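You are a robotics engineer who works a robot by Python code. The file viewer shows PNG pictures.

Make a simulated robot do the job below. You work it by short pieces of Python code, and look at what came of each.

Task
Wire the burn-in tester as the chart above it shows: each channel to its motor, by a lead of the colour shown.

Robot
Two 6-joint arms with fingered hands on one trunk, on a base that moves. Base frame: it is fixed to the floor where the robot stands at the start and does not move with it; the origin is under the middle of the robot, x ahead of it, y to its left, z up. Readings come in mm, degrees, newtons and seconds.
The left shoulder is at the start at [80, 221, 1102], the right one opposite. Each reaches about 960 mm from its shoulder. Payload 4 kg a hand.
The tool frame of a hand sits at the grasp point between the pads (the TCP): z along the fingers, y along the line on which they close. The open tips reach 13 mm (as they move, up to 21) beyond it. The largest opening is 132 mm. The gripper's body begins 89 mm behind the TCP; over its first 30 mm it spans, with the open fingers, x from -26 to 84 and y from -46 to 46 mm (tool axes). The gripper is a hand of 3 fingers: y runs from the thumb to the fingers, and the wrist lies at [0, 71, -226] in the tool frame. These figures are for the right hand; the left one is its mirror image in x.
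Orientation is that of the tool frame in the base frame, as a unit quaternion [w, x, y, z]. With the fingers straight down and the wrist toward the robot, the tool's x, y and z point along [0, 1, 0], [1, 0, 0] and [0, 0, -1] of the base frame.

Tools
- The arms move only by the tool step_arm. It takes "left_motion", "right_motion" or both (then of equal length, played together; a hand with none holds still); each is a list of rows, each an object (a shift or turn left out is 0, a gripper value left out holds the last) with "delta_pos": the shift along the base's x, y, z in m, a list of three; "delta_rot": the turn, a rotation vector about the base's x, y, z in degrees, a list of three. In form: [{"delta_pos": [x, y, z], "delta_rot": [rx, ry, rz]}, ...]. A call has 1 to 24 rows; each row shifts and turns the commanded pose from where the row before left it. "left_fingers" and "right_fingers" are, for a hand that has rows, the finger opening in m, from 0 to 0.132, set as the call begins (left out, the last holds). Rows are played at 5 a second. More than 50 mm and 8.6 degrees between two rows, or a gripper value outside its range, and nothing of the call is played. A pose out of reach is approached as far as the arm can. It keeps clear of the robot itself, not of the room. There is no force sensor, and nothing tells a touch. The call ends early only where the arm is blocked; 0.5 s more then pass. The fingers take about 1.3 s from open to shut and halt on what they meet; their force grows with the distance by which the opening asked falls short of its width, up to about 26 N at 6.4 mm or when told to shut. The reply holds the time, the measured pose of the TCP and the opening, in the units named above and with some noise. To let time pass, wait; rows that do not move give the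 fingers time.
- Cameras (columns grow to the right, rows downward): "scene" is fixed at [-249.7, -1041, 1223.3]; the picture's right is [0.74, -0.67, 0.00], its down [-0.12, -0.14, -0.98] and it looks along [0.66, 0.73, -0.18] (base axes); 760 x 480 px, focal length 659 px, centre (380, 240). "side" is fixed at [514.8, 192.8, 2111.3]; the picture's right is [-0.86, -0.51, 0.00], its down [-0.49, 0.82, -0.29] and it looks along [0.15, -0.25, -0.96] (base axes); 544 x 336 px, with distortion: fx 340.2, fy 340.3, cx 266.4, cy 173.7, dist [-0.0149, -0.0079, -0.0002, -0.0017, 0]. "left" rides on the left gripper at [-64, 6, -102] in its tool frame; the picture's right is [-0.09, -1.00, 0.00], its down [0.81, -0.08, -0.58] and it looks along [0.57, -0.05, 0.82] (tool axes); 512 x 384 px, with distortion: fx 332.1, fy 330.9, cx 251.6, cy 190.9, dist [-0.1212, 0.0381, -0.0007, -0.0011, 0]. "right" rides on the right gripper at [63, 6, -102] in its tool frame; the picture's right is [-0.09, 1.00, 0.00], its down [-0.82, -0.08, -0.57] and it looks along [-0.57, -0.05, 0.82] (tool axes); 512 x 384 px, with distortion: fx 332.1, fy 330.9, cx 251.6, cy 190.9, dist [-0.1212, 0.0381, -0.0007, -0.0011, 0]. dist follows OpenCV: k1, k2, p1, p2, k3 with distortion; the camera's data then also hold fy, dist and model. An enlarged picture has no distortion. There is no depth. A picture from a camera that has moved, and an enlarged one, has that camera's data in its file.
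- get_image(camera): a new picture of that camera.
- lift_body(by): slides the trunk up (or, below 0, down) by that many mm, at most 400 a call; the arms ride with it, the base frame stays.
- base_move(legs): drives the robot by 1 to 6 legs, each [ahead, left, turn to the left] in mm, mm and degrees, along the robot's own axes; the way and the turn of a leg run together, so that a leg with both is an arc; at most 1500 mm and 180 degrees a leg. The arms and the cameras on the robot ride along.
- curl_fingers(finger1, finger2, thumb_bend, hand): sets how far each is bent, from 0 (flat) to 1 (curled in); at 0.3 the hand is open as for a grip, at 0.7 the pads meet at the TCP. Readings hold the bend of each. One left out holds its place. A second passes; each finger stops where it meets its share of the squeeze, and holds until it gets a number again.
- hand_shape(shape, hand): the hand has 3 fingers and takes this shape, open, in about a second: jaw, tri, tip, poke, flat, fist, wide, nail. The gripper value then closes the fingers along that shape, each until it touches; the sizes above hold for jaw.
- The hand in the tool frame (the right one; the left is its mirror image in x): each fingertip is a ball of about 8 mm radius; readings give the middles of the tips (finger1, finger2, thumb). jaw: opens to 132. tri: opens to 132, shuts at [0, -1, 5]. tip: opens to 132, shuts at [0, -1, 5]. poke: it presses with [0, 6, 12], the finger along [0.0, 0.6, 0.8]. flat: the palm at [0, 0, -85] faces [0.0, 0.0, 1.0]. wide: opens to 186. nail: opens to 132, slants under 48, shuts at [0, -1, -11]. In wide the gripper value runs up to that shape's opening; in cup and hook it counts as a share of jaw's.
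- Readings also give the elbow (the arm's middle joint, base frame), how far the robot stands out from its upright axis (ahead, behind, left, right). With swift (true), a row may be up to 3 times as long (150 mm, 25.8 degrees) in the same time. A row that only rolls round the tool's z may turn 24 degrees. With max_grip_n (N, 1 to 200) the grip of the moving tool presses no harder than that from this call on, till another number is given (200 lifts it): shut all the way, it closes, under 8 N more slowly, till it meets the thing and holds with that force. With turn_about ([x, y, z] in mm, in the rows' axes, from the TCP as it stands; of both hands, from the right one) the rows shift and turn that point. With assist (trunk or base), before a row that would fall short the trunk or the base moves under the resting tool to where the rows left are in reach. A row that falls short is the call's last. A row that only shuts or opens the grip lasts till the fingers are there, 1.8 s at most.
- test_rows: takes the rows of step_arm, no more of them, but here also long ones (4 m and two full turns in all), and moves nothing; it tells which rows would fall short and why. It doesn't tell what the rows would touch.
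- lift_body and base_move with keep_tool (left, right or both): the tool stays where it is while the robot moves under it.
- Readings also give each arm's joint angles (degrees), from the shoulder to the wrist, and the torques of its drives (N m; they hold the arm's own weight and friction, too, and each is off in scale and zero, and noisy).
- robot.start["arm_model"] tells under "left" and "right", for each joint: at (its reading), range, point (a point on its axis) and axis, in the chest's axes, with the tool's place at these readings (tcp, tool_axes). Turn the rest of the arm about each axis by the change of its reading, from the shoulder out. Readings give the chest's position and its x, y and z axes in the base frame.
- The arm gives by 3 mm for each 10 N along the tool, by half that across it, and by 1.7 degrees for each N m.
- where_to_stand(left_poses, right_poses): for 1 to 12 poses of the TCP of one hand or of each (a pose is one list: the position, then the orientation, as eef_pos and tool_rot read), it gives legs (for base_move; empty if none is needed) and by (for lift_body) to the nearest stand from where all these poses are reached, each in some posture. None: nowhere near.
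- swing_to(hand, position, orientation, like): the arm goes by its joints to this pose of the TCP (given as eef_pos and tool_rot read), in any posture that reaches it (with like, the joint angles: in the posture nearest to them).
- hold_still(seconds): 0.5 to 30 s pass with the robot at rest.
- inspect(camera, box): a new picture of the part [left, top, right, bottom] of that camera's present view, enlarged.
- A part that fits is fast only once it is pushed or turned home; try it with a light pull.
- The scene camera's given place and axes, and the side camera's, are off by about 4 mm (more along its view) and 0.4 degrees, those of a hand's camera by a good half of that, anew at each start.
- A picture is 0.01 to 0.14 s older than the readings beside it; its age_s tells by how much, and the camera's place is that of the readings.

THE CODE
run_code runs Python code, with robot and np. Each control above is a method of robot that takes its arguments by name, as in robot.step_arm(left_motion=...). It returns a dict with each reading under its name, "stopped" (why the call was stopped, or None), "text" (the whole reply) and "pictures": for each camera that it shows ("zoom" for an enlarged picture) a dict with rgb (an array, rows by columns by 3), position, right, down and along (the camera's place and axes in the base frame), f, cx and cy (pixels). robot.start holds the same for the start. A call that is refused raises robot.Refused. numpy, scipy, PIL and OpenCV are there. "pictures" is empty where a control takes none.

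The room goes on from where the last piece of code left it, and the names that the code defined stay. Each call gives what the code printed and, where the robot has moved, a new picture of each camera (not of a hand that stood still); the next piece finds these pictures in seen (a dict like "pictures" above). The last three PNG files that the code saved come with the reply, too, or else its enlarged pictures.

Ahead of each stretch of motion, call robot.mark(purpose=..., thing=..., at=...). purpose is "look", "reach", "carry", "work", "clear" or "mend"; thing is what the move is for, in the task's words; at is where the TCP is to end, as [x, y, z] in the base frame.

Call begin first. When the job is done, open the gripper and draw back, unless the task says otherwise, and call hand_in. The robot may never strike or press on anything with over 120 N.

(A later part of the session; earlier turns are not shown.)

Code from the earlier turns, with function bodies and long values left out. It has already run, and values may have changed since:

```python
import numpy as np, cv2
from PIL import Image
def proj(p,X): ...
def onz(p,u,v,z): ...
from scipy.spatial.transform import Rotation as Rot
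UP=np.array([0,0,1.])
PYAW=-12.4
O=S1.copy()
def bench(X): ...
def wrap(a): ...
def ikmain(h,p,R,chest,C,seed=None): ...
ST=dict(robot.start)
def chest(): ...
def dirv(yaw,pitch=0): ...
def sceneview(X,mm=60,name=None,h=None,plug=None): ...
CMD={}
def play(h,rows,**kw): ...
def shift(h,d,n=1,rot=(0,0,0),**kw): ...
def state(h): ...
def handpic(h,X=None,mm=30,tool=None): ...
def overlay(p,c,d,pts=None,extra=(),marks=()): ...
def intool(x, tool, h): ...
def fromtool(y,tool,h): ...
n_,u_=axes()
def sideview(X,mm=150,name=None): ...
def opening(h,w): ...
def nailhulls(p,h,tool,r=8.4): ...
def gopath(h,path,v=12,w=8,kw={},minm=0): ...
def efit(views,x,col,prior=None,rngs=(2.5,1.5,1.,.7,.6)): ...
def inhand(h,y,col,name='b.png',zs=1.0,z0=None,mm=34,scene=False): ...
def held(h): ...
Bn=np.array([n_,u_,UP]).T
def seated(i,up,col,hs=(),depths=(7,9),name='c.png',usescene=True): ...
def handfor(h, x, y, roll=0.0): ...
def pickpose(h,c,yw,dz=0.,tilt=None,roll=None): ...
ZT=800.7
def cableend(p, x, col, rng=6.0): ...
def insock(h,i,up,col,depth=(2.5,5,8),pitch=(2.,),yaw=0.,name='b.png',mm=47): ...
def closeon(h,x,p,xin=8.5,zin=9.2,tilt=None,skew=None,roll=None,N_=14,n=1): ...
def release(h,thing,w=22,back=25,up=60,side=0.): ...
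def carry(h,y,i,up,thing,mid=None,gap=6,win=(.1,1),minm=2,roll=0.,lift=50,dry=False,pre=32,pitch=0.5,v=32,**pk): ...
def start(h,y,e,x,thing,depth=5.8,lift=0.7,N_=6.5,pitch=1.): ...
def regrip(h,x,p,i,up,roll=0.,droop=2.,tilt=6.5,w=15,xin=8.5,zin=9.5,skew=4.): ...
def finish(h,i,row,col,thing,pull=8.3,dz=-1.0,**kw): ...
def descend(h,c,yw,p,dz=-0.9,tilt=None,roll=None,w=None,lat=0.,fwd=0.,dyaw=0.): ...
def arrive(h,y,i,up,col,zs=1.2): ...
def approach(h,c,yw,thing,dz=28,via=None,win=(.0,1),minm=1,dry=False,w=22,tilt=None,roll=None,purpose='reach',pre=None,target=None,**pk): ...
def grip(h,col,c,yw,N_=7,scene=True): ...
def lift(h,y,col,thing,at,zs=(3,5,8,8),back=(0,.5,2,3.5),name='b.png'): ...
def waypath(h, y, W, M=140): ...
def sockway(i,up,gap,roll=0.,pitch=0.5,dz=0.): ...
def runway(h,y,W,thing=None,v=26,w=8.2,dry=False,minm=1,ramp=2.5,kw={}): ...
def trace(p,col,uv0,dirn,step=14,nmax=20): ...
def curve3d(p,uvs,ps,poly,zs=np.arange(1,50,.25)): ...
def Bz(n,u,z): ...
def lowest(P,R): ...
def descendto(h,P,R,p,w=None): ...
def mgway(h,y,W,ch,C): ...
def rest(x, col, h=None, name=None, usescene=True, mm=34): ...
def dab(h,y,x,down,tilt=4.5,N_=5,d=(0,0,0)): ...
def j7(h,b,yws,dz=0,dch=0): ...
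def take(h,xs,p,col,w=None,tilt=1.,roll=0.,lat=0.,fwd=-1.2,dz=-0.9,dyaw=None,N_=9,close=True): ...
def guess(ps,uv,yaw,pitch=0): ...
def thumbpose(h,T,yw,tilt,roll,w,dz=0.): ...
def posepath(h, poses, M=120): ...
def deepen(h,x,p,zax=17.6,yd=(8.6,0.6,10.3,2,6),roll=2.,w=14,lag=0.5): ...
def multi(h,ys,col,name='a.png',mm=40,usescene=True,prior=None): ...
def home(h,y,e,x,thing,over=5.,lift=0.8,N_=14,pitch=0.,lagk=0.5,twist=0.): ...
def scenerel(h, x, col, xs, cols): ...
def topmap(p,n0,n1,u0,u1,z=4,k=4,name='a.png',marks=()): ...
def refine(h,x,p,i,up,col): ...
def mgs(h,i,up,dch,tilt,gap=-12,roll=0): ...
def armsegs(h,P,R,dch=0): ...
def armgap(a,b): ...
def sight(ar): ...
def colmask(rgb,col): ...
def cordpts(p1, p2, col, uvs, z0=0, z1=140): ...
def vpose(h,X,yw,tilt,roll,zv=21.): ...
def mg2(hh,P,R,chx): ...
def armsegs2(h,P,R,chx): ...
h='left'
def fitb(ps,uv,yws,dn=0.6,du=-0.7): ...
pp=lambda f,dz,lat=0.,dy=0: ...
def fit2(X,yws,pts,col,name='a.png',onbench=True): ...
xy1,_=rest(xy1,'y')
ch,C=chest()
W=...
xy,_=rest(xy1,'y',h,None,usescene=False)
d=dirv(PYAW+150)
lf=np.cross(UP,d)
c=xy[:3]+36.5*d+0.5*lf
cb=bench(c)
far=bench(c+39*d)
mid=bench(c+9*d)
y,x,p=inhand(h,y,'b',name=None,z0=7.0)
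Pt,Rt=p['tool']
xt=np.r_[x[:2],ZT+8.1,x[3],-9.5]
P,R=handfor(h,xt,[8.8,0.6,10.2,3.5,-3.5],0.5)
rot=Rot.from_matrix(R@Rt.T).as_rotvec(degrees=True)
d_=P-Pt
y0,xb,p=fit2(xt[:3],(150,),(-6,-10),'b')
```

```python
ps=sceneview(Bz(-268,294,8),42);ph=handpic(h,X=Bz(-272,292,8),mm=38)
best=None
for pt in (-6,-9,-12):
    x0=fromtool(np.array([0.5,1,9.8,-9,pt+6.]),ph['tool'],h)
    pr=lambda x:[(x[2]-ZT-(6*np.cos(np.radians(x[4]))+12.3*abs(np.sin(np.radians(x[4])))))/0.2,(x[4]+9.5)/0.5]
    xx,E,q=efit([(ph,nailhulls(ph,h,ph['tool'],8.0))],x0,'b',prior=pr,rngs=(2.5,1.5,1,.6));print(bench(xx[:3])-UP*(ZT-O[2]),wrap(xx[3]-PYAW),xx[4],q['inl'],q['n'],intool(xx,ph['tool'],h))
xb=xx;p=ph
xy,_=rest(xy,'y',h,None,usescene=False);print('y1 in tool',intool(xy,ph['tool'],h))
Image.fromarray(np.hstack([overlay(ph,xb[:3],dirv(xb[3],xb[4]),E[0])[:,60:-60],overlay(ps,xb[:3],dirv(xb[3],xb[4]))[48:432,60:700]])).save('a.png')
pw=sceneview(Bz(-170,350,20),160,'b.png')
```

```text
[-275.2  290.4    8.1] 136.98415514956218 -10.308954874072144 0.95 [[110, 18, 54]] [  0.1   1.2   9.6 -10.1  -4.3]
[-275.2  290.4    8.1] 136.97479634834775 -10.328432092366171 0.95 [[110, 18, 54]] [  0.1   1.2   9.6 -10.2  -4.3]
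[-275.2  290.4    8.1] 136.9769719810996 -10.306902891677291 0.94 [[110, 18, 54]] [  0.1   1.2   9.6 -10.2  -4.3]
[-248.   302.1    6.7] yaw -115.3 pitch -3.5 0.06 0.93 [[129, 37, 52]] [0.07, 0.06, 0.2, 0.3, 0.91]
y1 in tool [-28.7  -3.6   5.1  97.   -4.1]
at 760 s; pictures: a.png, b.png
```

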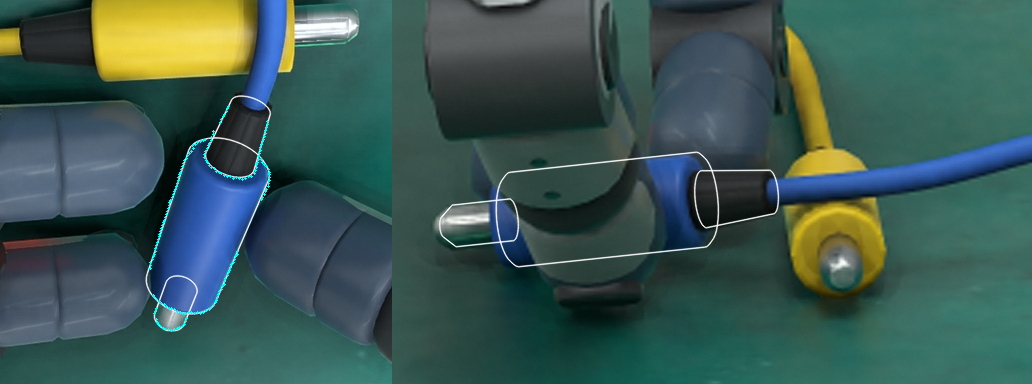

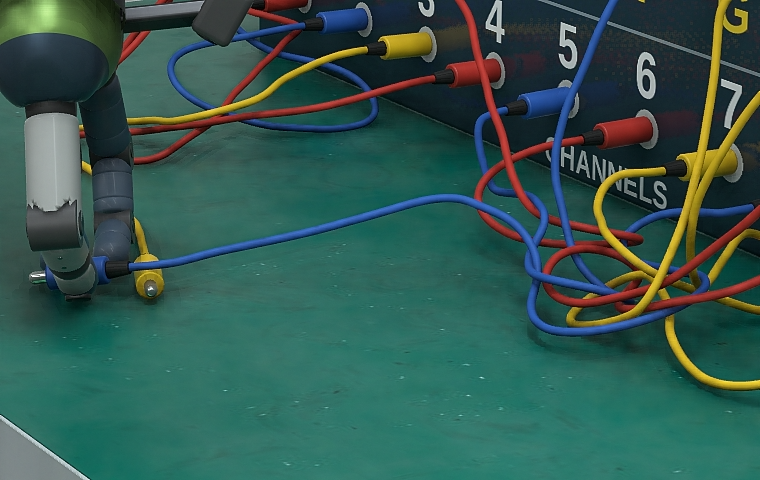

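```python
Pt,Rt=p['tool'];d=dirv(xb[3]);lf=np.cross(UP,d)
xt=np.r_[xb[:3]-3.5*lf,xb[3],-10]
P,R=handfor(h,xt,[9.3,0.6,10.0,1,-4],0.5);print((P-Pt)@Bn,P[2]-ZT)
CMD[h]=(np.r_[Pt[:2],CMD[h][0][2]+0.5],Rt)
P1,R1=handfor(h,np.r_[xb[:3]-2.5*lf,xb[3],-10],[2.0,0.6,9.7,-2,-4],0.5)
gopath(h,posepath(h,[(P1-0.3*UP,R1),(P-0.4*UP,R)]),v=6,w=6)
def look_b(g,yw,pt):
    ph=handpic(h,X=g,mm=40);ps=sceneview(g,46);res=[]
    pr=lambda x:[(x[2]-ZT-(6*np.cos(np.radians(x[4]))+12.3*abs(np.sin(np.radians(x[4])))))/0.2]
    for s in (0,-4,-8):
        for dy in (0,-8):
            try:
                xx,E,q=efit([(ph,nailhulls(ph,h,ph['tool'],8.0))],np.r_[g+s*dirv(yw),yw+dy,pt],'b',prior=pr,rngs=(3,2,1.5,1,.6));res.append((sum(q['n'][0])*q['inl'],xx,E,q))
            except ValueError: pass
    _,xx,E,q=max(res,key=lambda t:t[0]);yy=intool(xx,ph['tool'],h);print(bench(xx[:3])-UP*(ZT-O[2]),round(wrap(xx[3]-PYAW),1),xx[4].round(1),q['inl'],q['n'],'in hand',yy)
    Image.fromarray(np.hstack([overlay(ph,xx[:3],dirv(xx[3],xx[4]),E[0])[:,60:-60],overlay(ps,xx[:3],dirv(xx[3],xx[4]))[48:432,100:740]])).save('a.png');return yy,xx,ph
y0,xb,p=look_b(xt[:3],xt[3],-10)
```

```text
[8.6 4.6 0.5] -0.907686706227878
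margins [ 92.6  60.3  69.3 124.6  24.9 113. ] |J6|min 83.0 elbow z 1165.0 hand low 35 panel 196 q end [-14.4  -2.3  74.   37.2 -90.1  52.1]
t 761.7 tcp [-264.5  294.3   -1.5] meas-cmd [ 0.5 -0.4 -0.2] [-0.2  0.3 -0.1] w 12.7 tips [[-12.4, 13.9, -10.5], [11.8, 14.2, -10.9], [0.0, -15.5, -12.8]] tq [-2.   6.   4.2  0.4 -0.2 -0.1]
[-264.5  297.1    8.2] 137.9 -11.2 0.96 [[131, 15, 54]] in hand [-2.   0.7  8.8  2.1 -5.1]
at 762 s; pictures: scene, left, side, a.png
```

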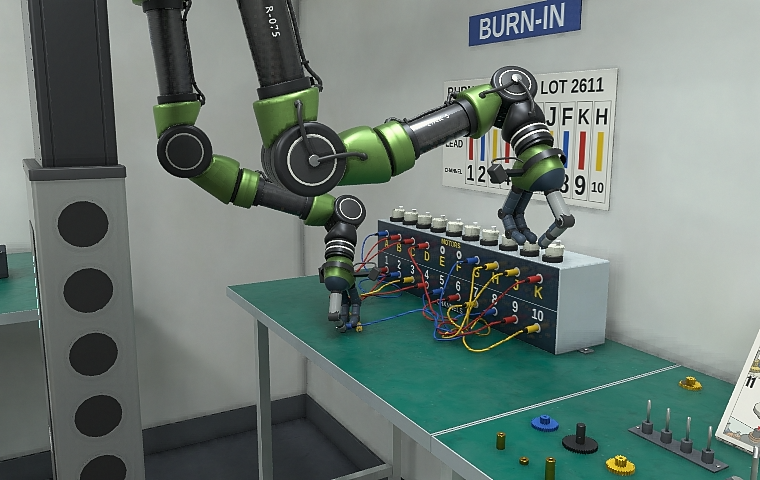

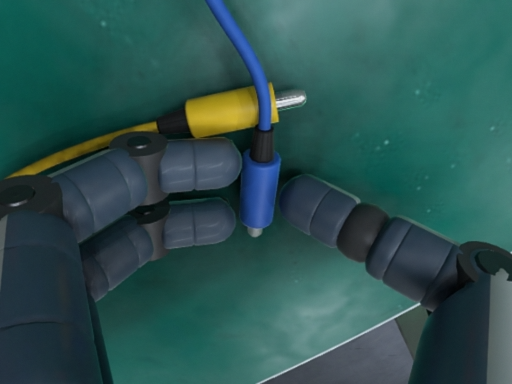

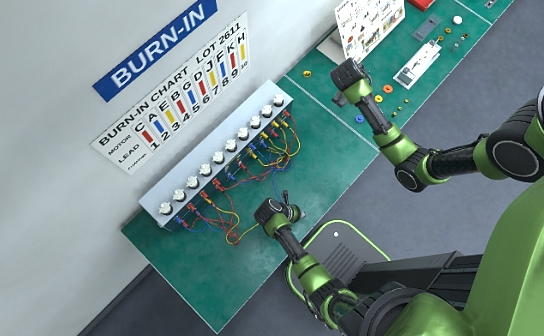

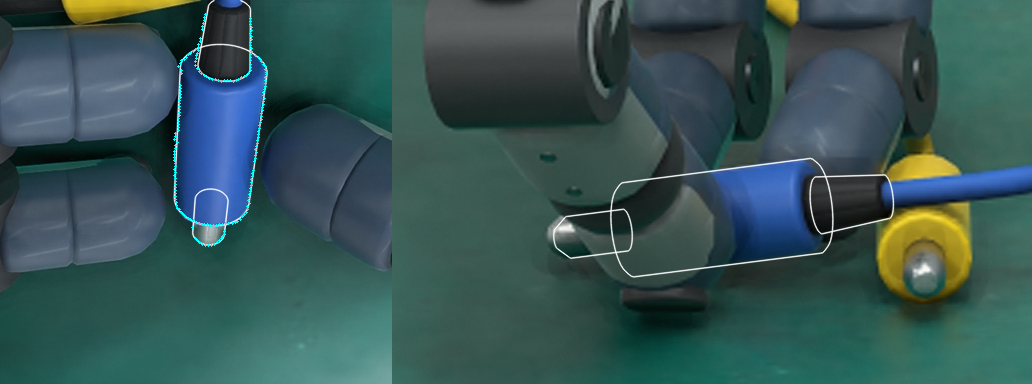

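```python
d=dirv(xb[3]);shift(h,-17*d-0.2*UP,4,**opening(h,16));state(h)
y0,xb,p=look_b(xb[:3]-2*d,xb[3],-10)
```

```text
t 763.1 tcp [-251.9  306.7   -0.4] meas-cmd [0.5 0.7 1.1] [-0.1  0.3 -0. ] w 15.0 tips [[-12.2, 16.2, -10.8], [12.4, 15.8, -11.5], [0.5, -15.9, -11.9]] tq [-1.7  6.4  4.1  0.6 -0.1  0.1]
[-258.   300.2    8.2] 141.9 -11.1 0.98 [[133, 14, 48]] in hand [ 7.4 -0.5 10.9  6.  -4.9]
at 763 s; pictures: scene, left, side, a.png
```

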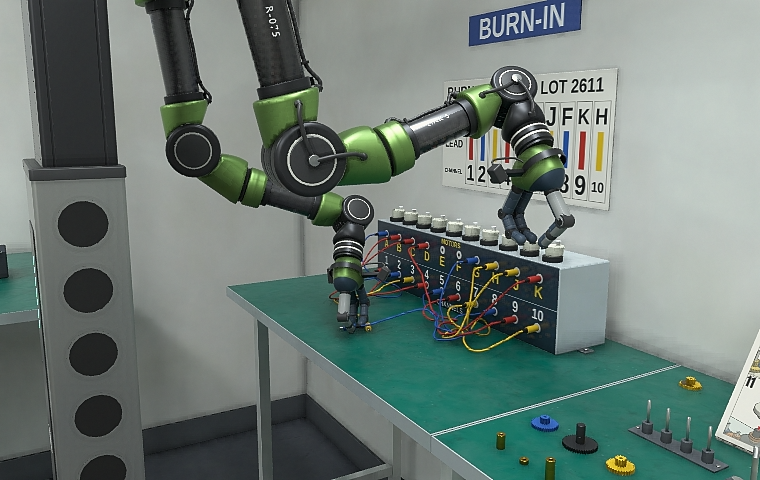

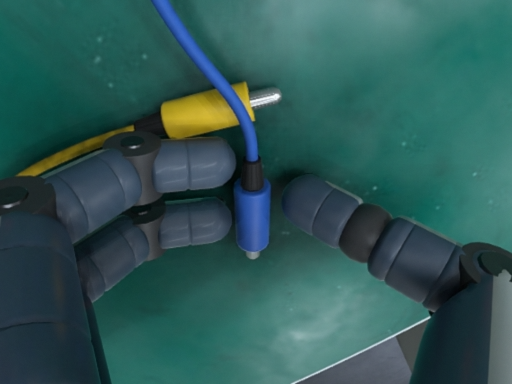

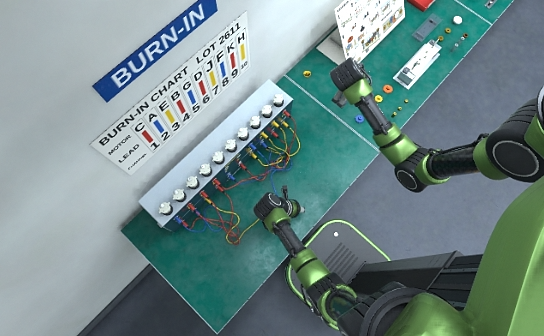

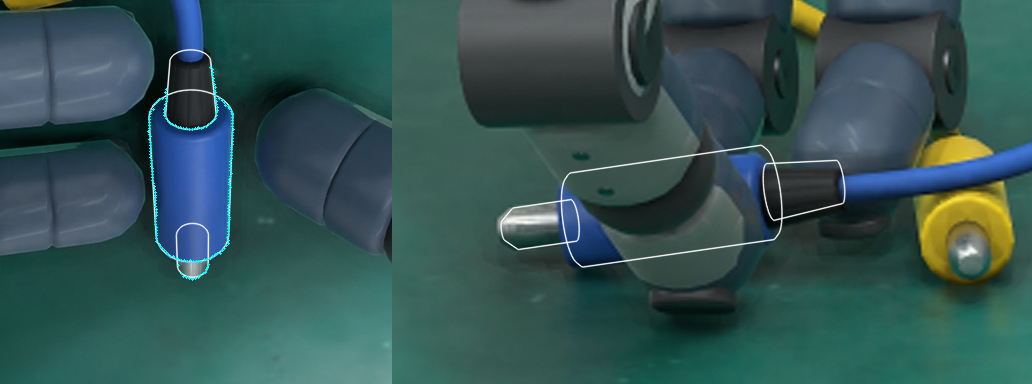

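```python
d=dirv(xb[3]);shift(h,-1.6*d-0.2*UP-0.6*np.cross(UP,d),1);shift(h,[0,0,0],1,max_grip_n=13,**opening(h,0));state(h)
y,x,p=inhand(h,[8.6,0.6,10.4,4.5,-4.5],'b',name='a.png',z0=10.4)
pw=sceneview(Bz(-120,330,60),200,'b.png')
```

```text
t 765.3 tcp [-250.7  307.7   -1.2] meas-cmd [0.1 1.2 0.5] [-0.2  0.4 -0.1] w 5.3 tips [[-12.1, 11.6, -11.4], [11.7, 10.4, -10.2], [-0.1, -11.0, -12.0]] tq [-1.4  6.   4.3  0.5 -0.  -0. ]
in hand [ 9.2  0.8 10.5  5.7 -4.3] {'med': 0.07, 'inl': 0.94, 'n': [[70, 15, 36]], 'sd': [0.34, 0.38, 0.69, 0.25, 0.62]} world [-258.2  301.1    8.5] pitch -10.4
at 765 s; pictures: scene, left, side, a.png, b.png
```

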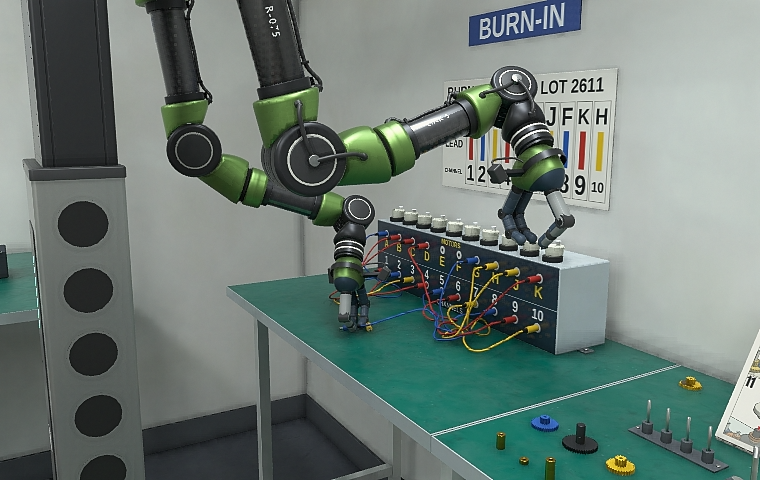

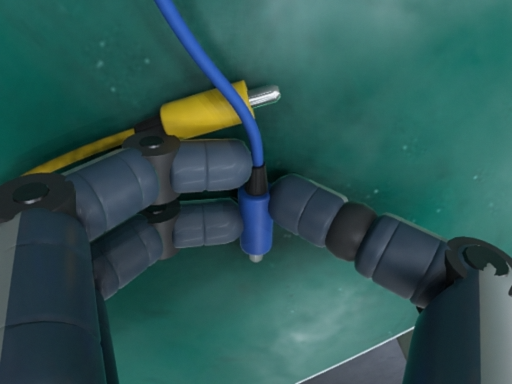

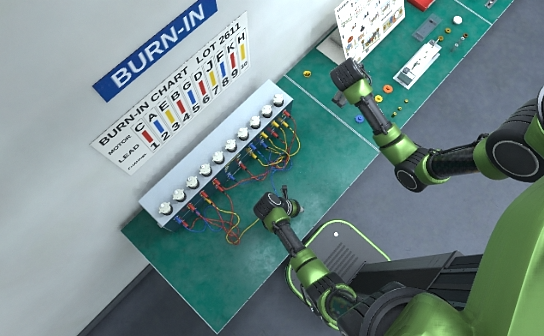

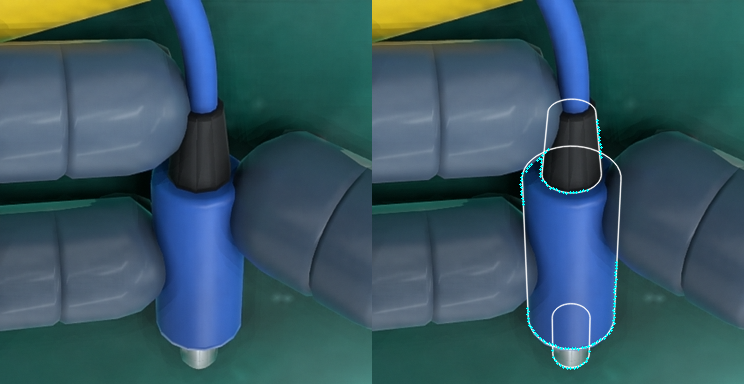

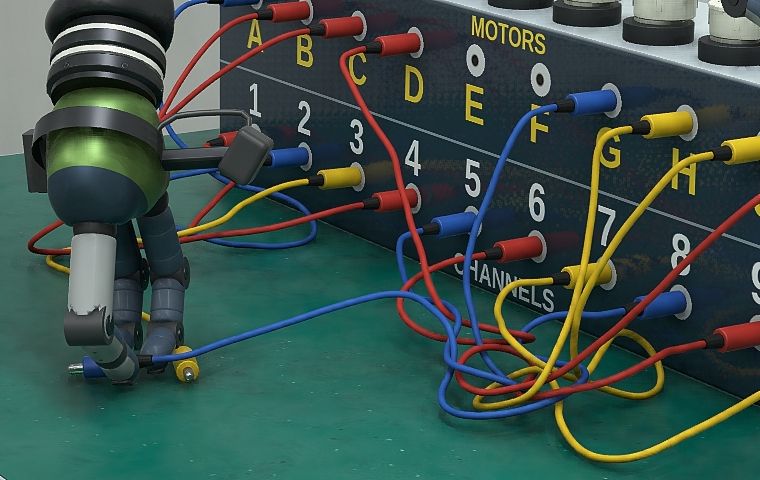

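```python
W=[[-256,299,24,140,-7,0],[-240,291,55,118,-2,-8],[-206,286,90,85,0,-16],[-160,293,118,50,0,-15],[-112,306,134,20,0,-7],sockway(6,1,36,dz=2,roll=-1),sockway(6,1,8,pitch=0.8)]
print(mgway(h,y,W,ch,C))
runway(h,y,W,'blue lead for motor F',v=20,w=7.5)
y,e,p,x=arrive(h,y,6,1,'b')
```

```text
[(21, -93, 56), (9, -105, 47), (3, -111, 18), (2, -112, -20), (6, -108, -51), (18, -96, -67), (22, -92, -65)]
margins [ 79.7  68.7  50.4 124.8   1.4 104.4] |J6|min 89.0 elbow z 1168.0 hand low 35 panel 19 q end [-26.1  29.3  52.4 -39.2 -93.1 -65.9]
t 771.5 tcp [-35.5 315.8 122.6] meas-cmd [1.3 1.3 0. ] [ 0.1  0.  -0.1] w 5.4 tips [[-11.9, 10.4, -10.6], [11.7, 10.4, -10.2], [-0.2, -11.9, -11.5]] tq [-2.1 14.6  4.6 -0.3  0.   0. ]
held True
hole r 3.19 40 pose off [ 0.3 -0.2  0.4] ring [9.32, 0.18, 0.02] 119 depth by ring -1.7
hand  in hand [ 9.8  0.7  9.7  5.2 -4.3] tip-socket [-6.   1.8 -1.5] yaw -0.7 pitch 0.7 0.07 0.87 [[57, 8, 38]]
joint in hand [ 9.7  0.7  9.8  5.3 -4.5] tip-socket [-6.1  1.7 -1.4] yaw -0.6 pitch 0.6 0.05 0.87 [[57, 9, 39], [0, 0, 0]]
bias [ 1.3  1.3 -1. ]
at 772 s; pictures: scene, left, side, b.png
```

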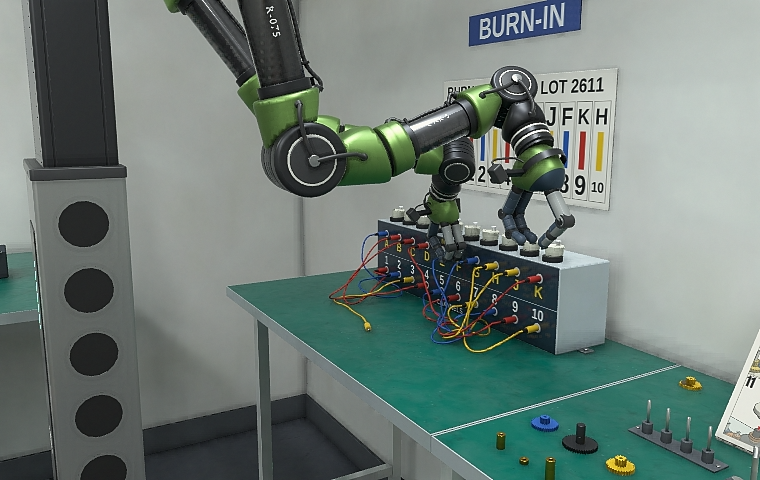

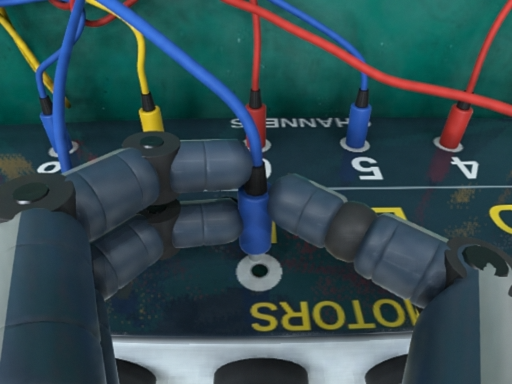

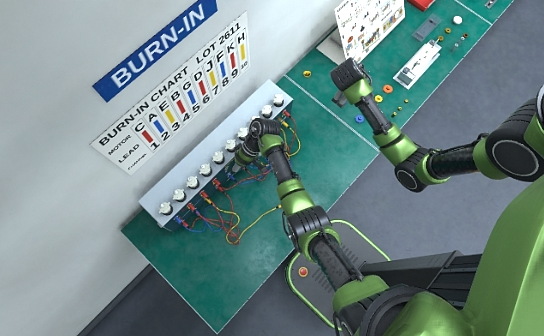

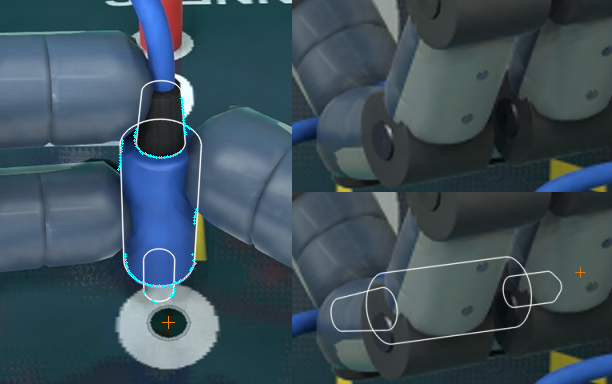

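```python
e2=e.copy();e2[2]=-1.15;e2[0]=-6.3
home(h,y,e2,x,'blue lead for motor F',over=5.0,lagk=0.3,pitch=1.0,lift=1.0)
xs_,es_=seated(6,1,'b',[h],usescene=False)
x,e,p=insock(h,6,1,'b',depth=[7,9],pitch=(1,))
```

```text
t 773.1 tcp [-19.5 314.8 123.4] meas-cmd [-3.9  1.7 -1.4] [ 0.2  0.1 -0.3] w 5.8 tips [[-12.3, 10.8, -10.6], [11.7, 10.4, -10.2], [-0.5, -11.5, -12.9]] tq [ 2.1 19.9  6.7 -1.2  2.3  1.1]
6 1 b face-socket [-0.1 -0.1 -0.1] yaw -0.9 pitch 0.9 0.07 0.92 [[49, 0, 41]]
boot end [-37.9  -1.1  -0.8] [1.1, 1.1] -> gap 2.7 yaw -1.7 pitch 1.3
face-socket [-4.1 -0.1 -0.1] yaw -0.7 pitch 1.7 in hand [ 5.   0.2 10.1  5.4 -3.1] axis over tips [ 0.4 -0.4 -2.5] 0.16 0.64 [[31, 0, 19]] ring 15 off [ 0.3 -0.5  0.3]
at 773 s; pictures: scene, left, side, c.png, b.png
```

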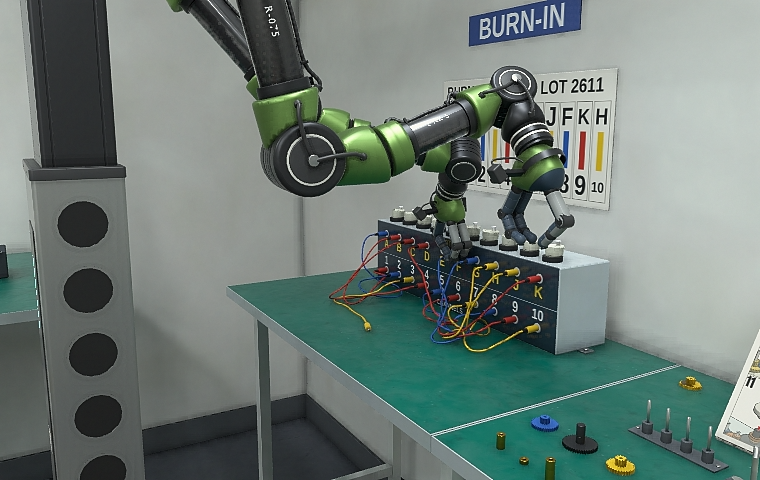

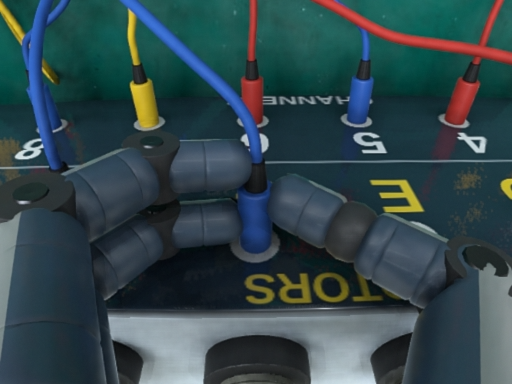

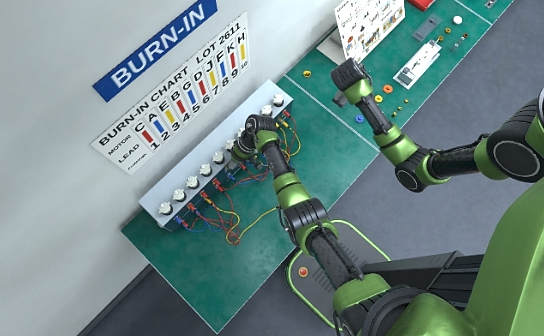

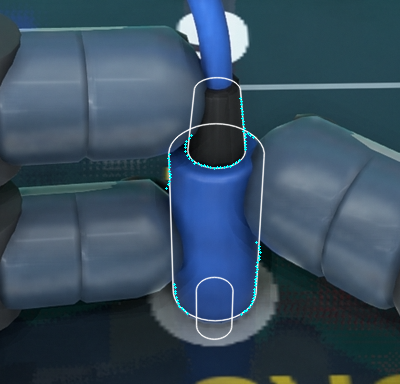

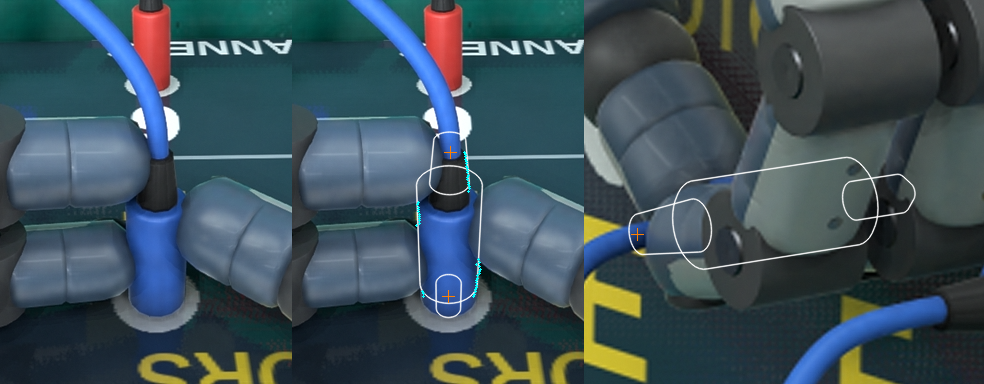

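```python
shift(h,-6.8*n_-1.0*UP+1.0*u_,2);state(h)
xs_,es_=seated(6,1,'b',[h],usescene=False,name=None)
assert es_[0]>-0.7
release(h,'blue lead for motor F',w=20,back=45,up=28)
xs_,es_=seated(6,1,'b',[h])
pw=sceneview(Bz(-140,280,50),230,'a.png')
```

```text
t 773.9 tcp [-20.8 314.6 123.3] meas-cmd [ 1.6  0.5 -0.5] [-0.   0.  -0.1] w 5.8 tips [[-11.6, 10.2, -11.7], [11.7, 10.4, -10.2], [-0.5, -11.5, -12.9]] tq [-3.  15.1  5.1  0.   0.3  0.1]
6 1 b face-socket [-0.2 -0.  -0.1] yaw 0.1 pitch 0.3 0.08 0.91 [[46, 0, 34]]
t 775.5 tcp [-66.3 312.4 153.3] meas-cmd [ 0.2 -1.7  1.5] [-0.   0.  -0.2] w 21.4 tips [[-11.7, 17.9, -11.6], [11.5, 18.1, -11.3], [0.9, -20.4, -12.0]] tq [-1.2 13.2  4.8 -0.2 -0.1 -0. ]
6 1 b face-socket [ 0.3 -0.   0.2] yaw 1.6 pitch -0.1 0.1 0.9 [[91, 0, 42], [122, 0, 38]]
at 776 s; pictures: scene, left, side, c.png, a.png
```

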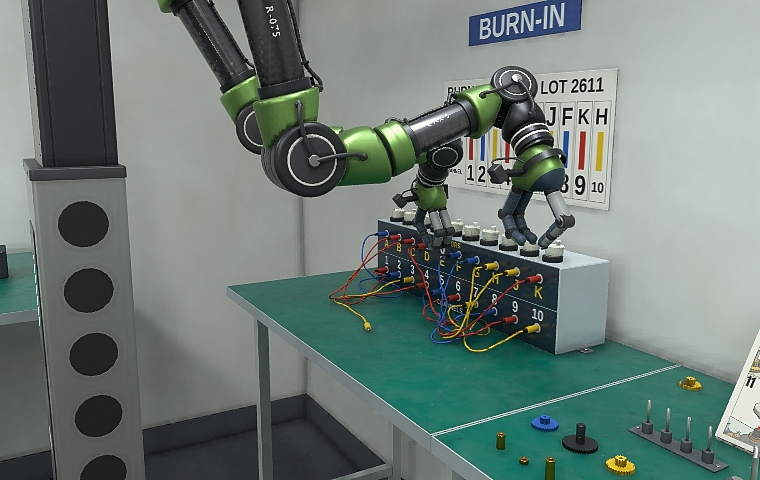

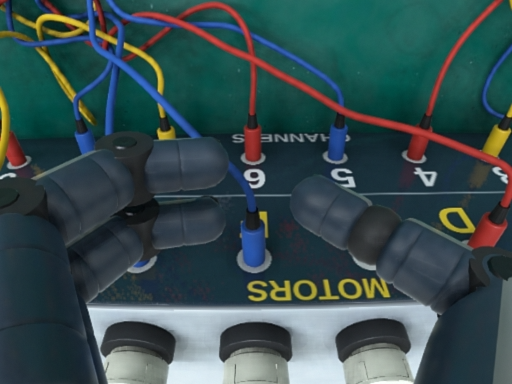

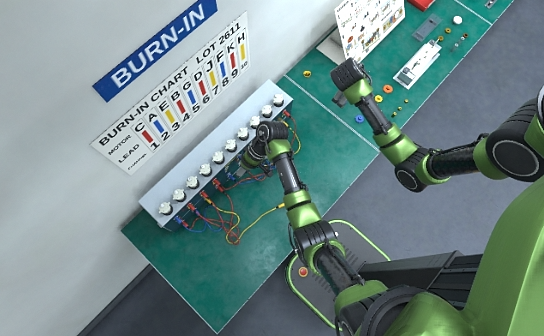

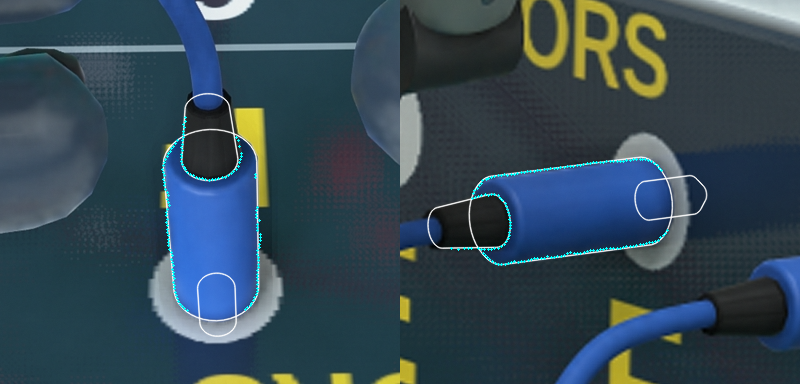

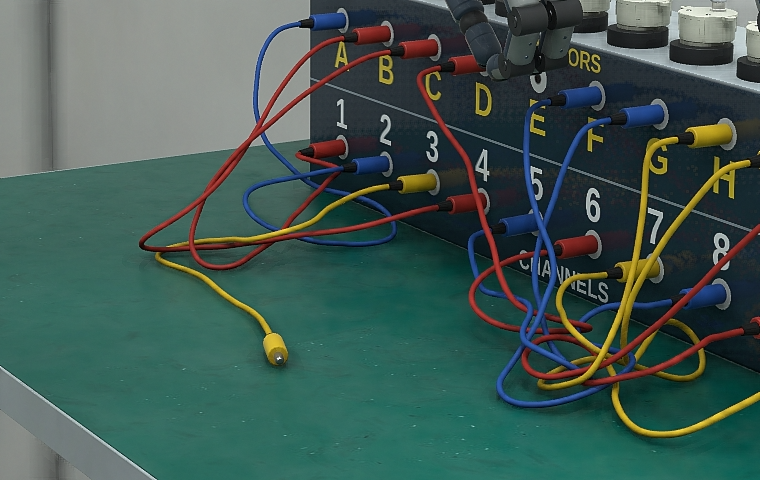

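```python
pw=sceneview(Bz(-140,280,50),230);g=onz(pw,275,349,ZT+6);print(bench(g))
xy1,_=rest(np.r_[g,PYAW-118,0],'y')
pa=sceneview(Bz(-140,450,10),75,'a.png')
pt=sideview(Bz(-140,440,5),100);topmap(pt,-230,-60,360,540,z=3,k=3.5,name='b.png')
pe=sceneview(Bz(-367,300,0),50,'c.png')
```

```text
[-223.9  312.     8.7]
[-224.   312.9    6.1] yaw -112.3 pitch 0.4 0.03 1.0 [[106, 48, 0]] [0.31, 0.37, 0.13, 0.19, 0.26]
at 776 s; pictures: a.png, b.png, c.png
```

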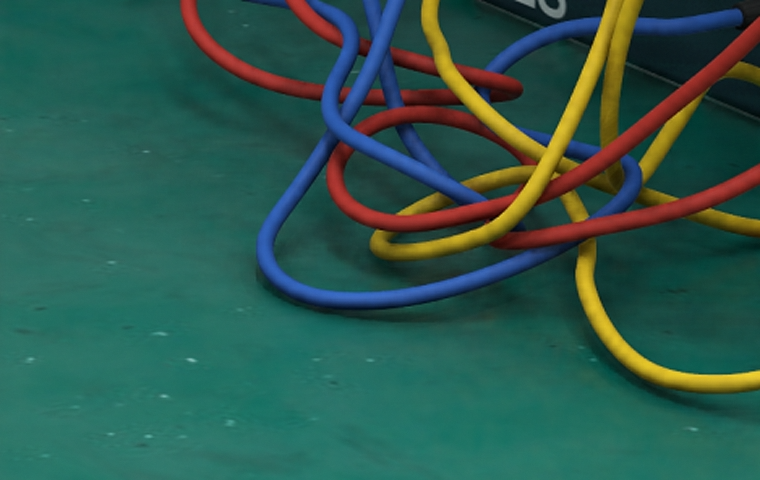

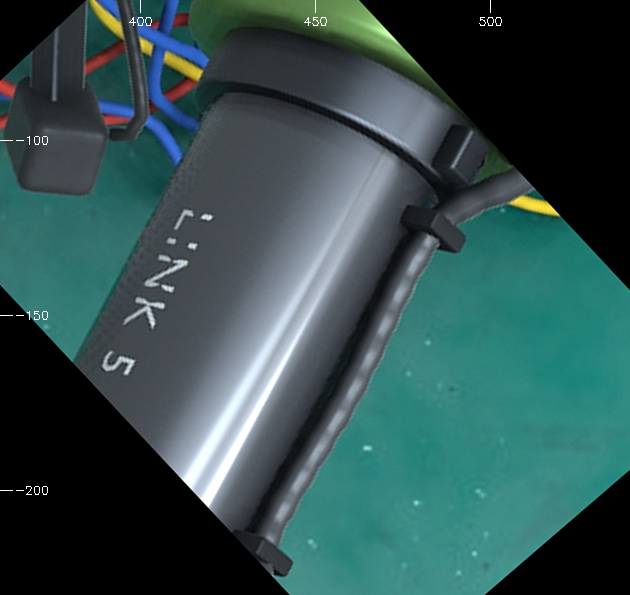

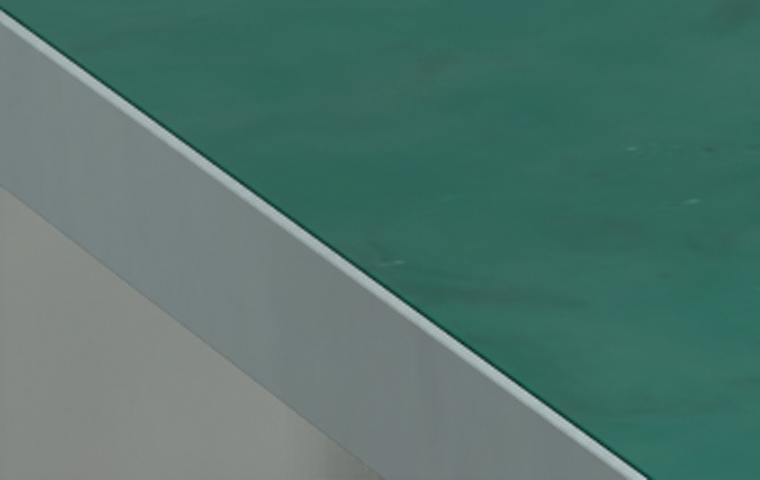

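```python
ch,C=chest();print(j7(h,(-224,313),[-108,-112,-116,-120]))
y=np.array([8.6,0.7,8.0,4,-1.])
for u0 in (190,230,270):
    W=[[-228,312,16,-113,0,1],[-275,(312+u0)/2+15,24,-112,0,4],[-335,u0+12,22,-97,0,9],[-364,u0,14,-83,0,11],[-364,u0,6,-83,0,11]]
    print(u0,mgway(h,y,W,ch,C));P,R=handfor(h,np.r_[Bz(-364,u0,6),PYAW-83,0],y,11);print(ikmain(h,P,R,ch,C).round(),bench(P+R@np.array([0,71,-226])))
print({k:v for k,v in ST.items() if 'stand' in k or 'out' in k or 'ext' in k})
# the edge, from the scene camera
def edgepts(p,us,n0=-367,z=0.):
    out=[]
    for u0 in us:
        ns=np.arange(n0-9,n0+9,.1);X=np.array([Bz(a,u0,z) for a in ns]);uv=proj(p,X).astype(np.float32)
        if uv.min()<2 or uv[:,0].max()>p['rgb'].shape[1]-3 or uv[:,1].max()>p['rgb'].shape[0]-3: continue
        c=cv2.remap(p['rgb'],uv[None,:,0]-.5,uv[None,:,1]-.5,cv2.INTER_LINEAR)[0].astype(float);r=np.convolve(c[:,0],np.ones(3)/3,'same');g_=-np.gradient(r);g_[:4]=0;g_[-4:]=0
        k=np.argmax(g_);out.append((u0,round(ns[k],1),round(g_[k],1)))
    return out
for u0 in (190,230,270,350): print(edgepts(sceneview(Bz(-367,u0,0),50),[u0-15,u0,u0+15]))
via=[Bz(-140,315,165),Bz(-222,312,120)]
approach(h,xy1[:3]+1*n_-1*u_,xy1[3]-1,'yellow lead for motor E',dz=26,via=via,tilt=1,roll=1,win=(0.1,.9),dry=True)
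```

```text
[(-108, (-165, -32, 6)), (-112, (-174, -31, -2)), (-116, (176, -32, -4)), (-120, (168, -32, 3))]
190 [(-3, -32, 175), (5, -28, 166), (0, -15, -172), (30, -27, -100), (31, -26, -98)]
[-28. -35.  94. -63. -27. -99.] [-476.5  186.3  208.9]
230 [(-3, -32, 175), (-4, -28, 176), (35, -22, -131), (33, -41, -90), (34, -41, -89)]
[-46. -32.  93. -62. -41. -89.] [-476.5  226.3  208.9]
270 [(-3, -32, 175), (-3, -28, -175), (38, -31, -115), (37, -51, -86), (38, -50, -85)]
[-57. -28.  91. -60. -50. -85.] [-476.5  266.3  208.9]
{'text': 'time: 0.0\nleft_eef_pos: [531.6, 686.3, 711.7]\nleft_tool_rot: [-0.003, 0.686, 0.684, 0.247]\nleft_gripper_width: 131.8\nleft_shape: jaw\nleft_bend: [0.3, 0.3, 0.3]\nleft_fingertips: [[-11.3, 74.6, 5.3], [12.2, 73.5, 5.2], [0.3, -75.3, 3.6]]\nleft_joint angles: [41.0, 37.2, 0.0, 77.6, -30.4, -115.3, -47.0]\nleft_joint torques: [-0.59, 15.91, 0.35, 4.95, -0.16, 0.23, 0.07]\nleft_elbow: [274.2, 390.2, 825.8]\nright_eef_pos: [274.3, -202.0, 1151.0]\nright_tool_rot: [0.0, 0.707, 0.708, -0.001]\nright_gripper_width: 131.7\nright_shape: jaw\nright_bend: [0.3, 0.3, 0.3]\nright_fingertips: [[12.1, 73.4, 4.7], [-11.9, 73.9, 5.0], [-0.2, -75.3, 4.4]]\nright_joint angles: [-4.0, 76.6, 0.0, 128.8, -2.8, 114.8, 1.9]\nright_joint torques: [1.47, 15.92, 0.33, -1.37, 0.12, -0.68, -0.03]\nright_elbow: [453.2, -195.1, 1051.3]\ntrunk travel left (down, up): [-354.0, 486.0]\nrobot x, y, heading: [-0.4, -0.4, 0.4]\nstands out: [616.0, 290.0, 706.0, 296.0]\nchest position: [3.4, 0.7, 1101.3]\nchest axes: [[1.0, 0.0, -0.0029], [0.0, 1.0, -0.0012], [0.0029, 0.0012, 1.0]]', 'stands out': [604.0, 290.0, 316.0, 423.0], "left joints allow a turn about the tool's z of": [90.0, -30.0], "right joints allow a turn about the tool's z of": [20.0, -60.0]}
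[(175, np.float64(-367.6), np.float64(21.2)), (190, np.float64(-367.6), np.float64(24.7)), (205, np.float64(-367.6), np.float64(20.0))]
[(215, np.float64(-367.5), np.float64(25.7)), (230, np.float64(-367.6), np.float64(23.3)), (245, np.float64(-367.6), np.float64(26.7))]
[(255, np.float64(-367.6), np.float64(25.0)), (270, np.float64(-367.6), np.float64(24.2)), (285, np.float64(-367.6), np.float64(27.3))]
[(335, np.float64(-367.7), np.float64(24.5)), (350, np.float64(-367.7), np.float64(26.2)), (365, np.float64(-367.8), np.float64(32.0))]
margins [ 78.6  55.1  50.1 124.4  14.4  -4.8] |J6|min 38.0 elbow z 1166.0 hand low 60 panel 49 q end [ -25.4   -8.3   85.1   -0.9  -37.8 -176.8]
[[-66.0, 312.0, 156.0], [-94.0, 313.0, 155.0], [-121.0, 314.0, 150.0], [-148.0, 314.0, 141.0], [-172.0, 314.0, 127.0], [-192.0, 312.0, 108.0], [-207.0, 310.0, 85.0], [-217.0, 308.0, 58.0], [-221.0, 305.0, 26.0]] 17
at 776 s; pictures: 2275_zoom.png, 2276_zoom.png, 2277_zoom.png
```

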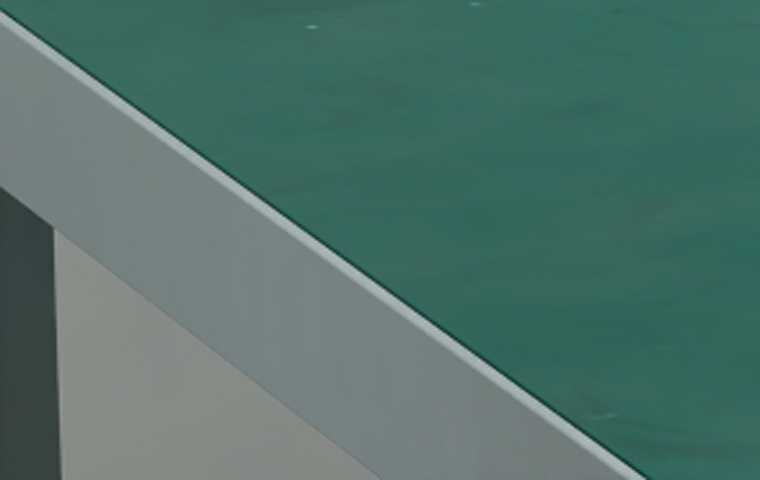

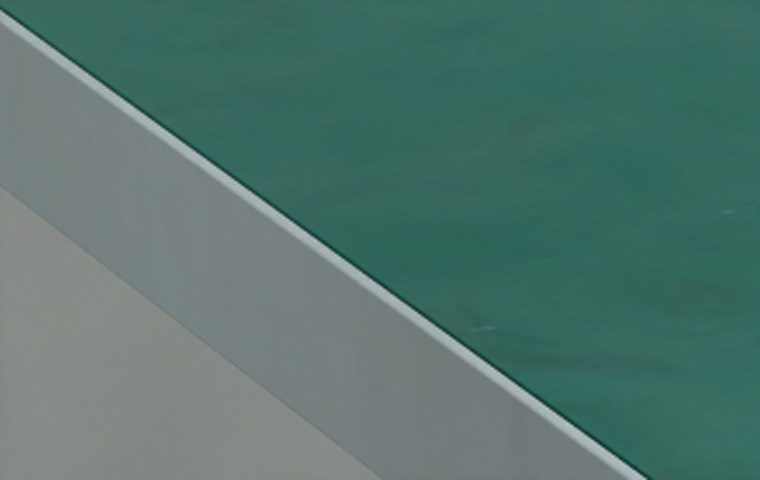

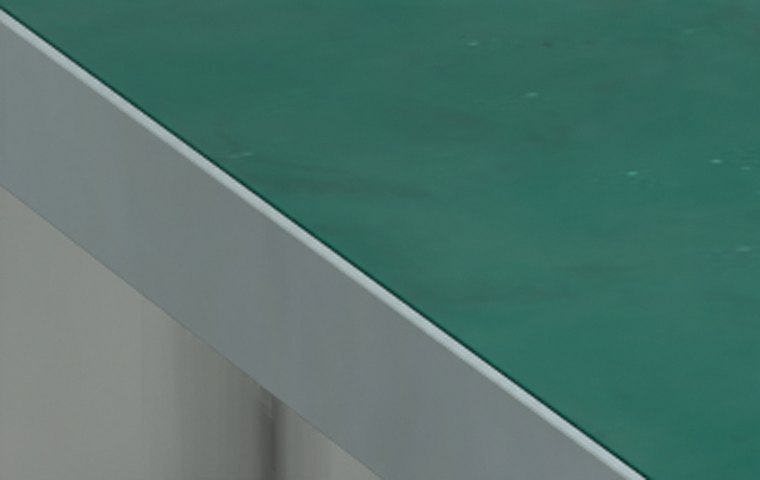

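```python
for tl,rl in ((1,1),(3,1),(-1,1),(1,3),(1,-1)):
    print(tl,rl,[(a,mg2(h,*pickpose(h,xy1[:3],PYAW+a,dz,tl,rl),ch)) for a in (-104,-108,-112) for dz in (0,26)])
ps=sceneview(Bz(-367,230,0),25)
for nm,dn,dz in (('flat',-1,0),('bevel',-1,-1),('drop',0,-1)):
    s=np.arange(-3,9,.1);X=np.array([Bz(-367.6+dn*a,230,dz*a) for a in s]);uv=proj(ps,X).astype(np.float32)
    c=cv2.remap(ps['rgb'],uv[None,:,0]-.5,uv[None,:,1]-.5,cv2.INTER_LINEAR)[0].astype(float)[:,0];g_=np.gradient(c);print(nm,'light strip ends at',s[np.argmin(g_)].round(1))
Image.fromarray(ps['rgb']).save('a.png')
```

```text
1 1 [(-104, (15, 78, -34, -156)), (-104, (13, 85, -39, -158)), (-108, (6, 79, -33, -165)), (-108, (5, 85, -38, -166)), (-112, (-1, 78, -33, -173)), (-112, (-1, 85, -37, -173))]
3 1 [(-104, (11, 79, -33, -160)), (-104, (10, 85, -38, -161)), (-108, (3, 79, -33, -168)), (-108, (2, 85, -37, -169)), (-112, (-5, 79, -33, -177)), (-112, (-4, 85, -37, -176))]
-1 1 [(-104, (17, 78, -35, -154)), (-104, (15, 84, -40, -156)), (-108, (10, 78, -34, -161)), (-108, (8, 85, -38, -163)), (-112, (2, 78, -33, -169)), (-112, (1, 85, -38, -170))]
1 3 [(-104, (13, 78, -36, -158)), (-104, (11, 84, -41, -160)), (-108, (5, 78, -36, -166)), (-108, (4, 84, -40, -167)), (-112, (-1, 78, -35, -173)), (-112, (-2, 84, -40, -174))]
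1 -1 [(-104, (17, 79, -32, -154)), (-104, (14, 85, -36, -157)), (-108, (8, 79, -31, -163)), (-108, (6, 85, -35, -165)), (-112, (0, 79, -30, -172)), (-112, (-1, 85, -35, -173))]
flat light strip ends at -0.7
bevel light strip ends at 1.0
drop light strip ends at 1.9
at 776 s; pictures: a.png
```

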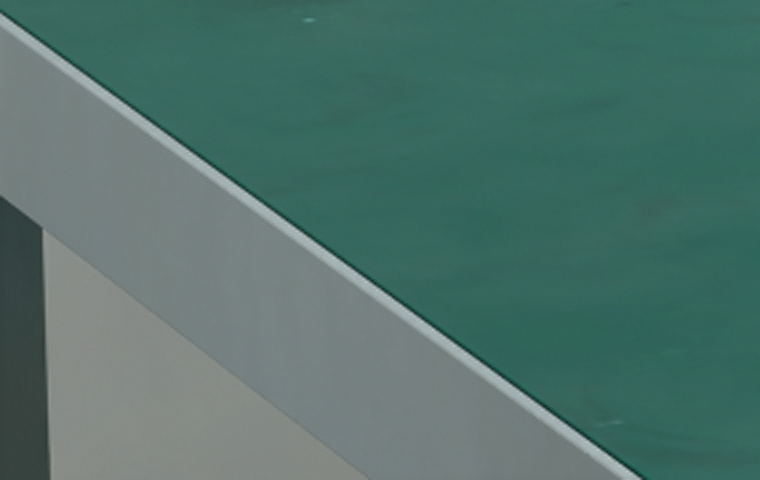

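```python
approach(h,xy1[:3]+0.5*n_-1*u_,PYAW-108,'yellow lead for motor E',dz=26,via=via,tilt=0,roll=0.5,win=(0.1,.95),w=20)
xy,p=rest(xy1,'y',h,'a.png',usescene=False)
print(ST['left_joint angles'])
```

```text
margins [ 78.5  55.6  50.2 124.4  14.4   7.2] |J6|min 38.0 elbow z 1166.0 hand low 61 panel 49 q end [ -27.4   -8.6   85.2   -9.7  -37.9 -164.8]
t 779.1 tcp [-221.6  307.2   21.8] meas-cmd [ 0.1  2.3 -1.7] [-0.1 -0.2  0.1] w 21.4 tips [[-11.7, 17.9, -11.6], [11.5, 18.1, -11.3], [0.9, -20.4, -12.0]] tq [-0.8  4.5  5.   0.   0.7  0.1]
[-221.9  312.1    6.2] yaw -112.0 pitch 1.0 0.06 0.98 [[144, 24, 53]] [0.05, 0.09, 0.13, 0.18, 0.45]
[-28.2, -8.7, 0.0, 85.3, -10.9, -37.7, -163.3]
at 779 s; pictures: scene, left, side, a.png
```

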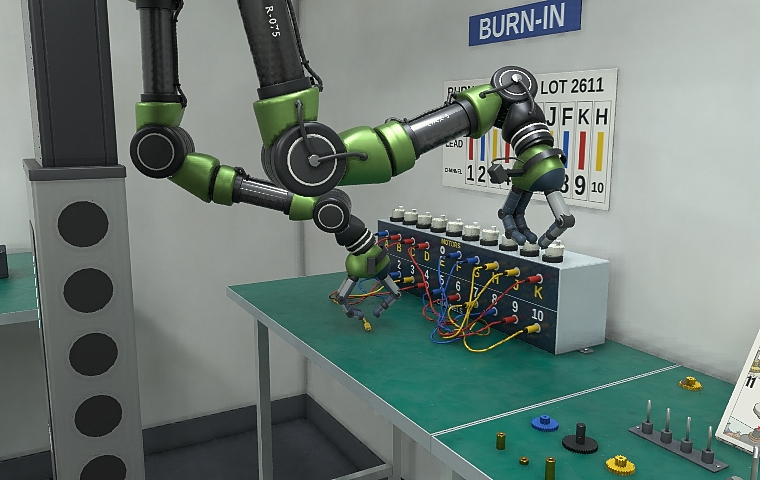

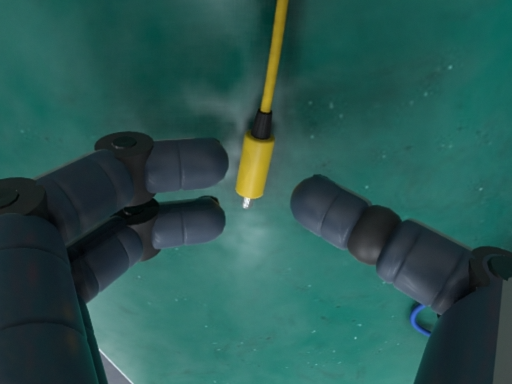

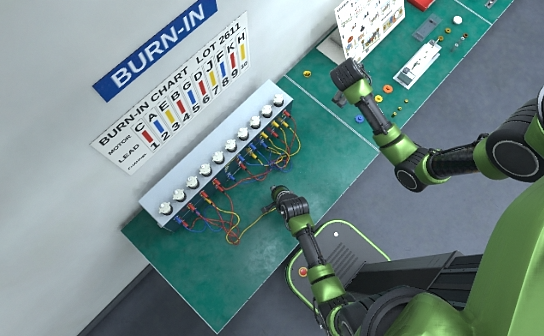

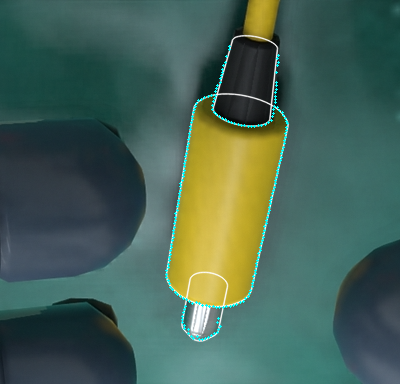

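```python
y,x,p=take(h,xy,p,'y',w=21,tilt=0.3,roll=0.5,lat=0.,dz=-1.2,fwd=-0.8,dyaw=2.5,N_=7)
```

```text
margins [ 79.   57.8  62.6 153.6  77.7   4.6] |J6|min 33.0 elbow z 1166.0 hand low 34 panel 154 q end [ -26.9   -6.8   78.7   -8.3  -32.9 -166.9]
t 780.4 tcp [-219.4  303.    -2.8] meas-cmd [ 0.2 -1.4  0.8] [-0.2  0.1 -0.1] w 22.0 tips [[-11.7, 17.9, -11.6], [12.1, 19.3, -11.3], [-0.2, -19.2, -11.5]] tq [-1.   3.4  3.9 -0.   0.4  0. ]
[-222.7  311.6    6.2] yaw -112.0 pitch 0.9 0.06 1.0 [[138, 19, 41]] [0.07, 0.12, 0.12, 0.19, 0.38]
before [ 8.4 -0.3  7.5 -2.4  0.4]
t 781.6 tcp [-219.7  302.4   -2.6] meas-cmd [-0.1 -1.9  1. ] [-0.1  0.1 -0.1] w 6.6 tips [[-12.1, 9.0, -10.8], [12.3, 10.6, -10.8], [0.5, -12.3, -13.1]] tq [-1.   3.7  3.5  0.1  0.2 -0. ]
in hand [ 7.7  1.   9.1  2.  -0.6] {'med': 0.06, 'inl': 0.99, 'n': [[65, 18, 32]], 'sd': [0.21, 0.44, 0.55, 0.27, 0.64]} world [-221.   311.     7.1] pitch -0.3
at 782 s; pictures: scene, left, side, c.png, a.png
```

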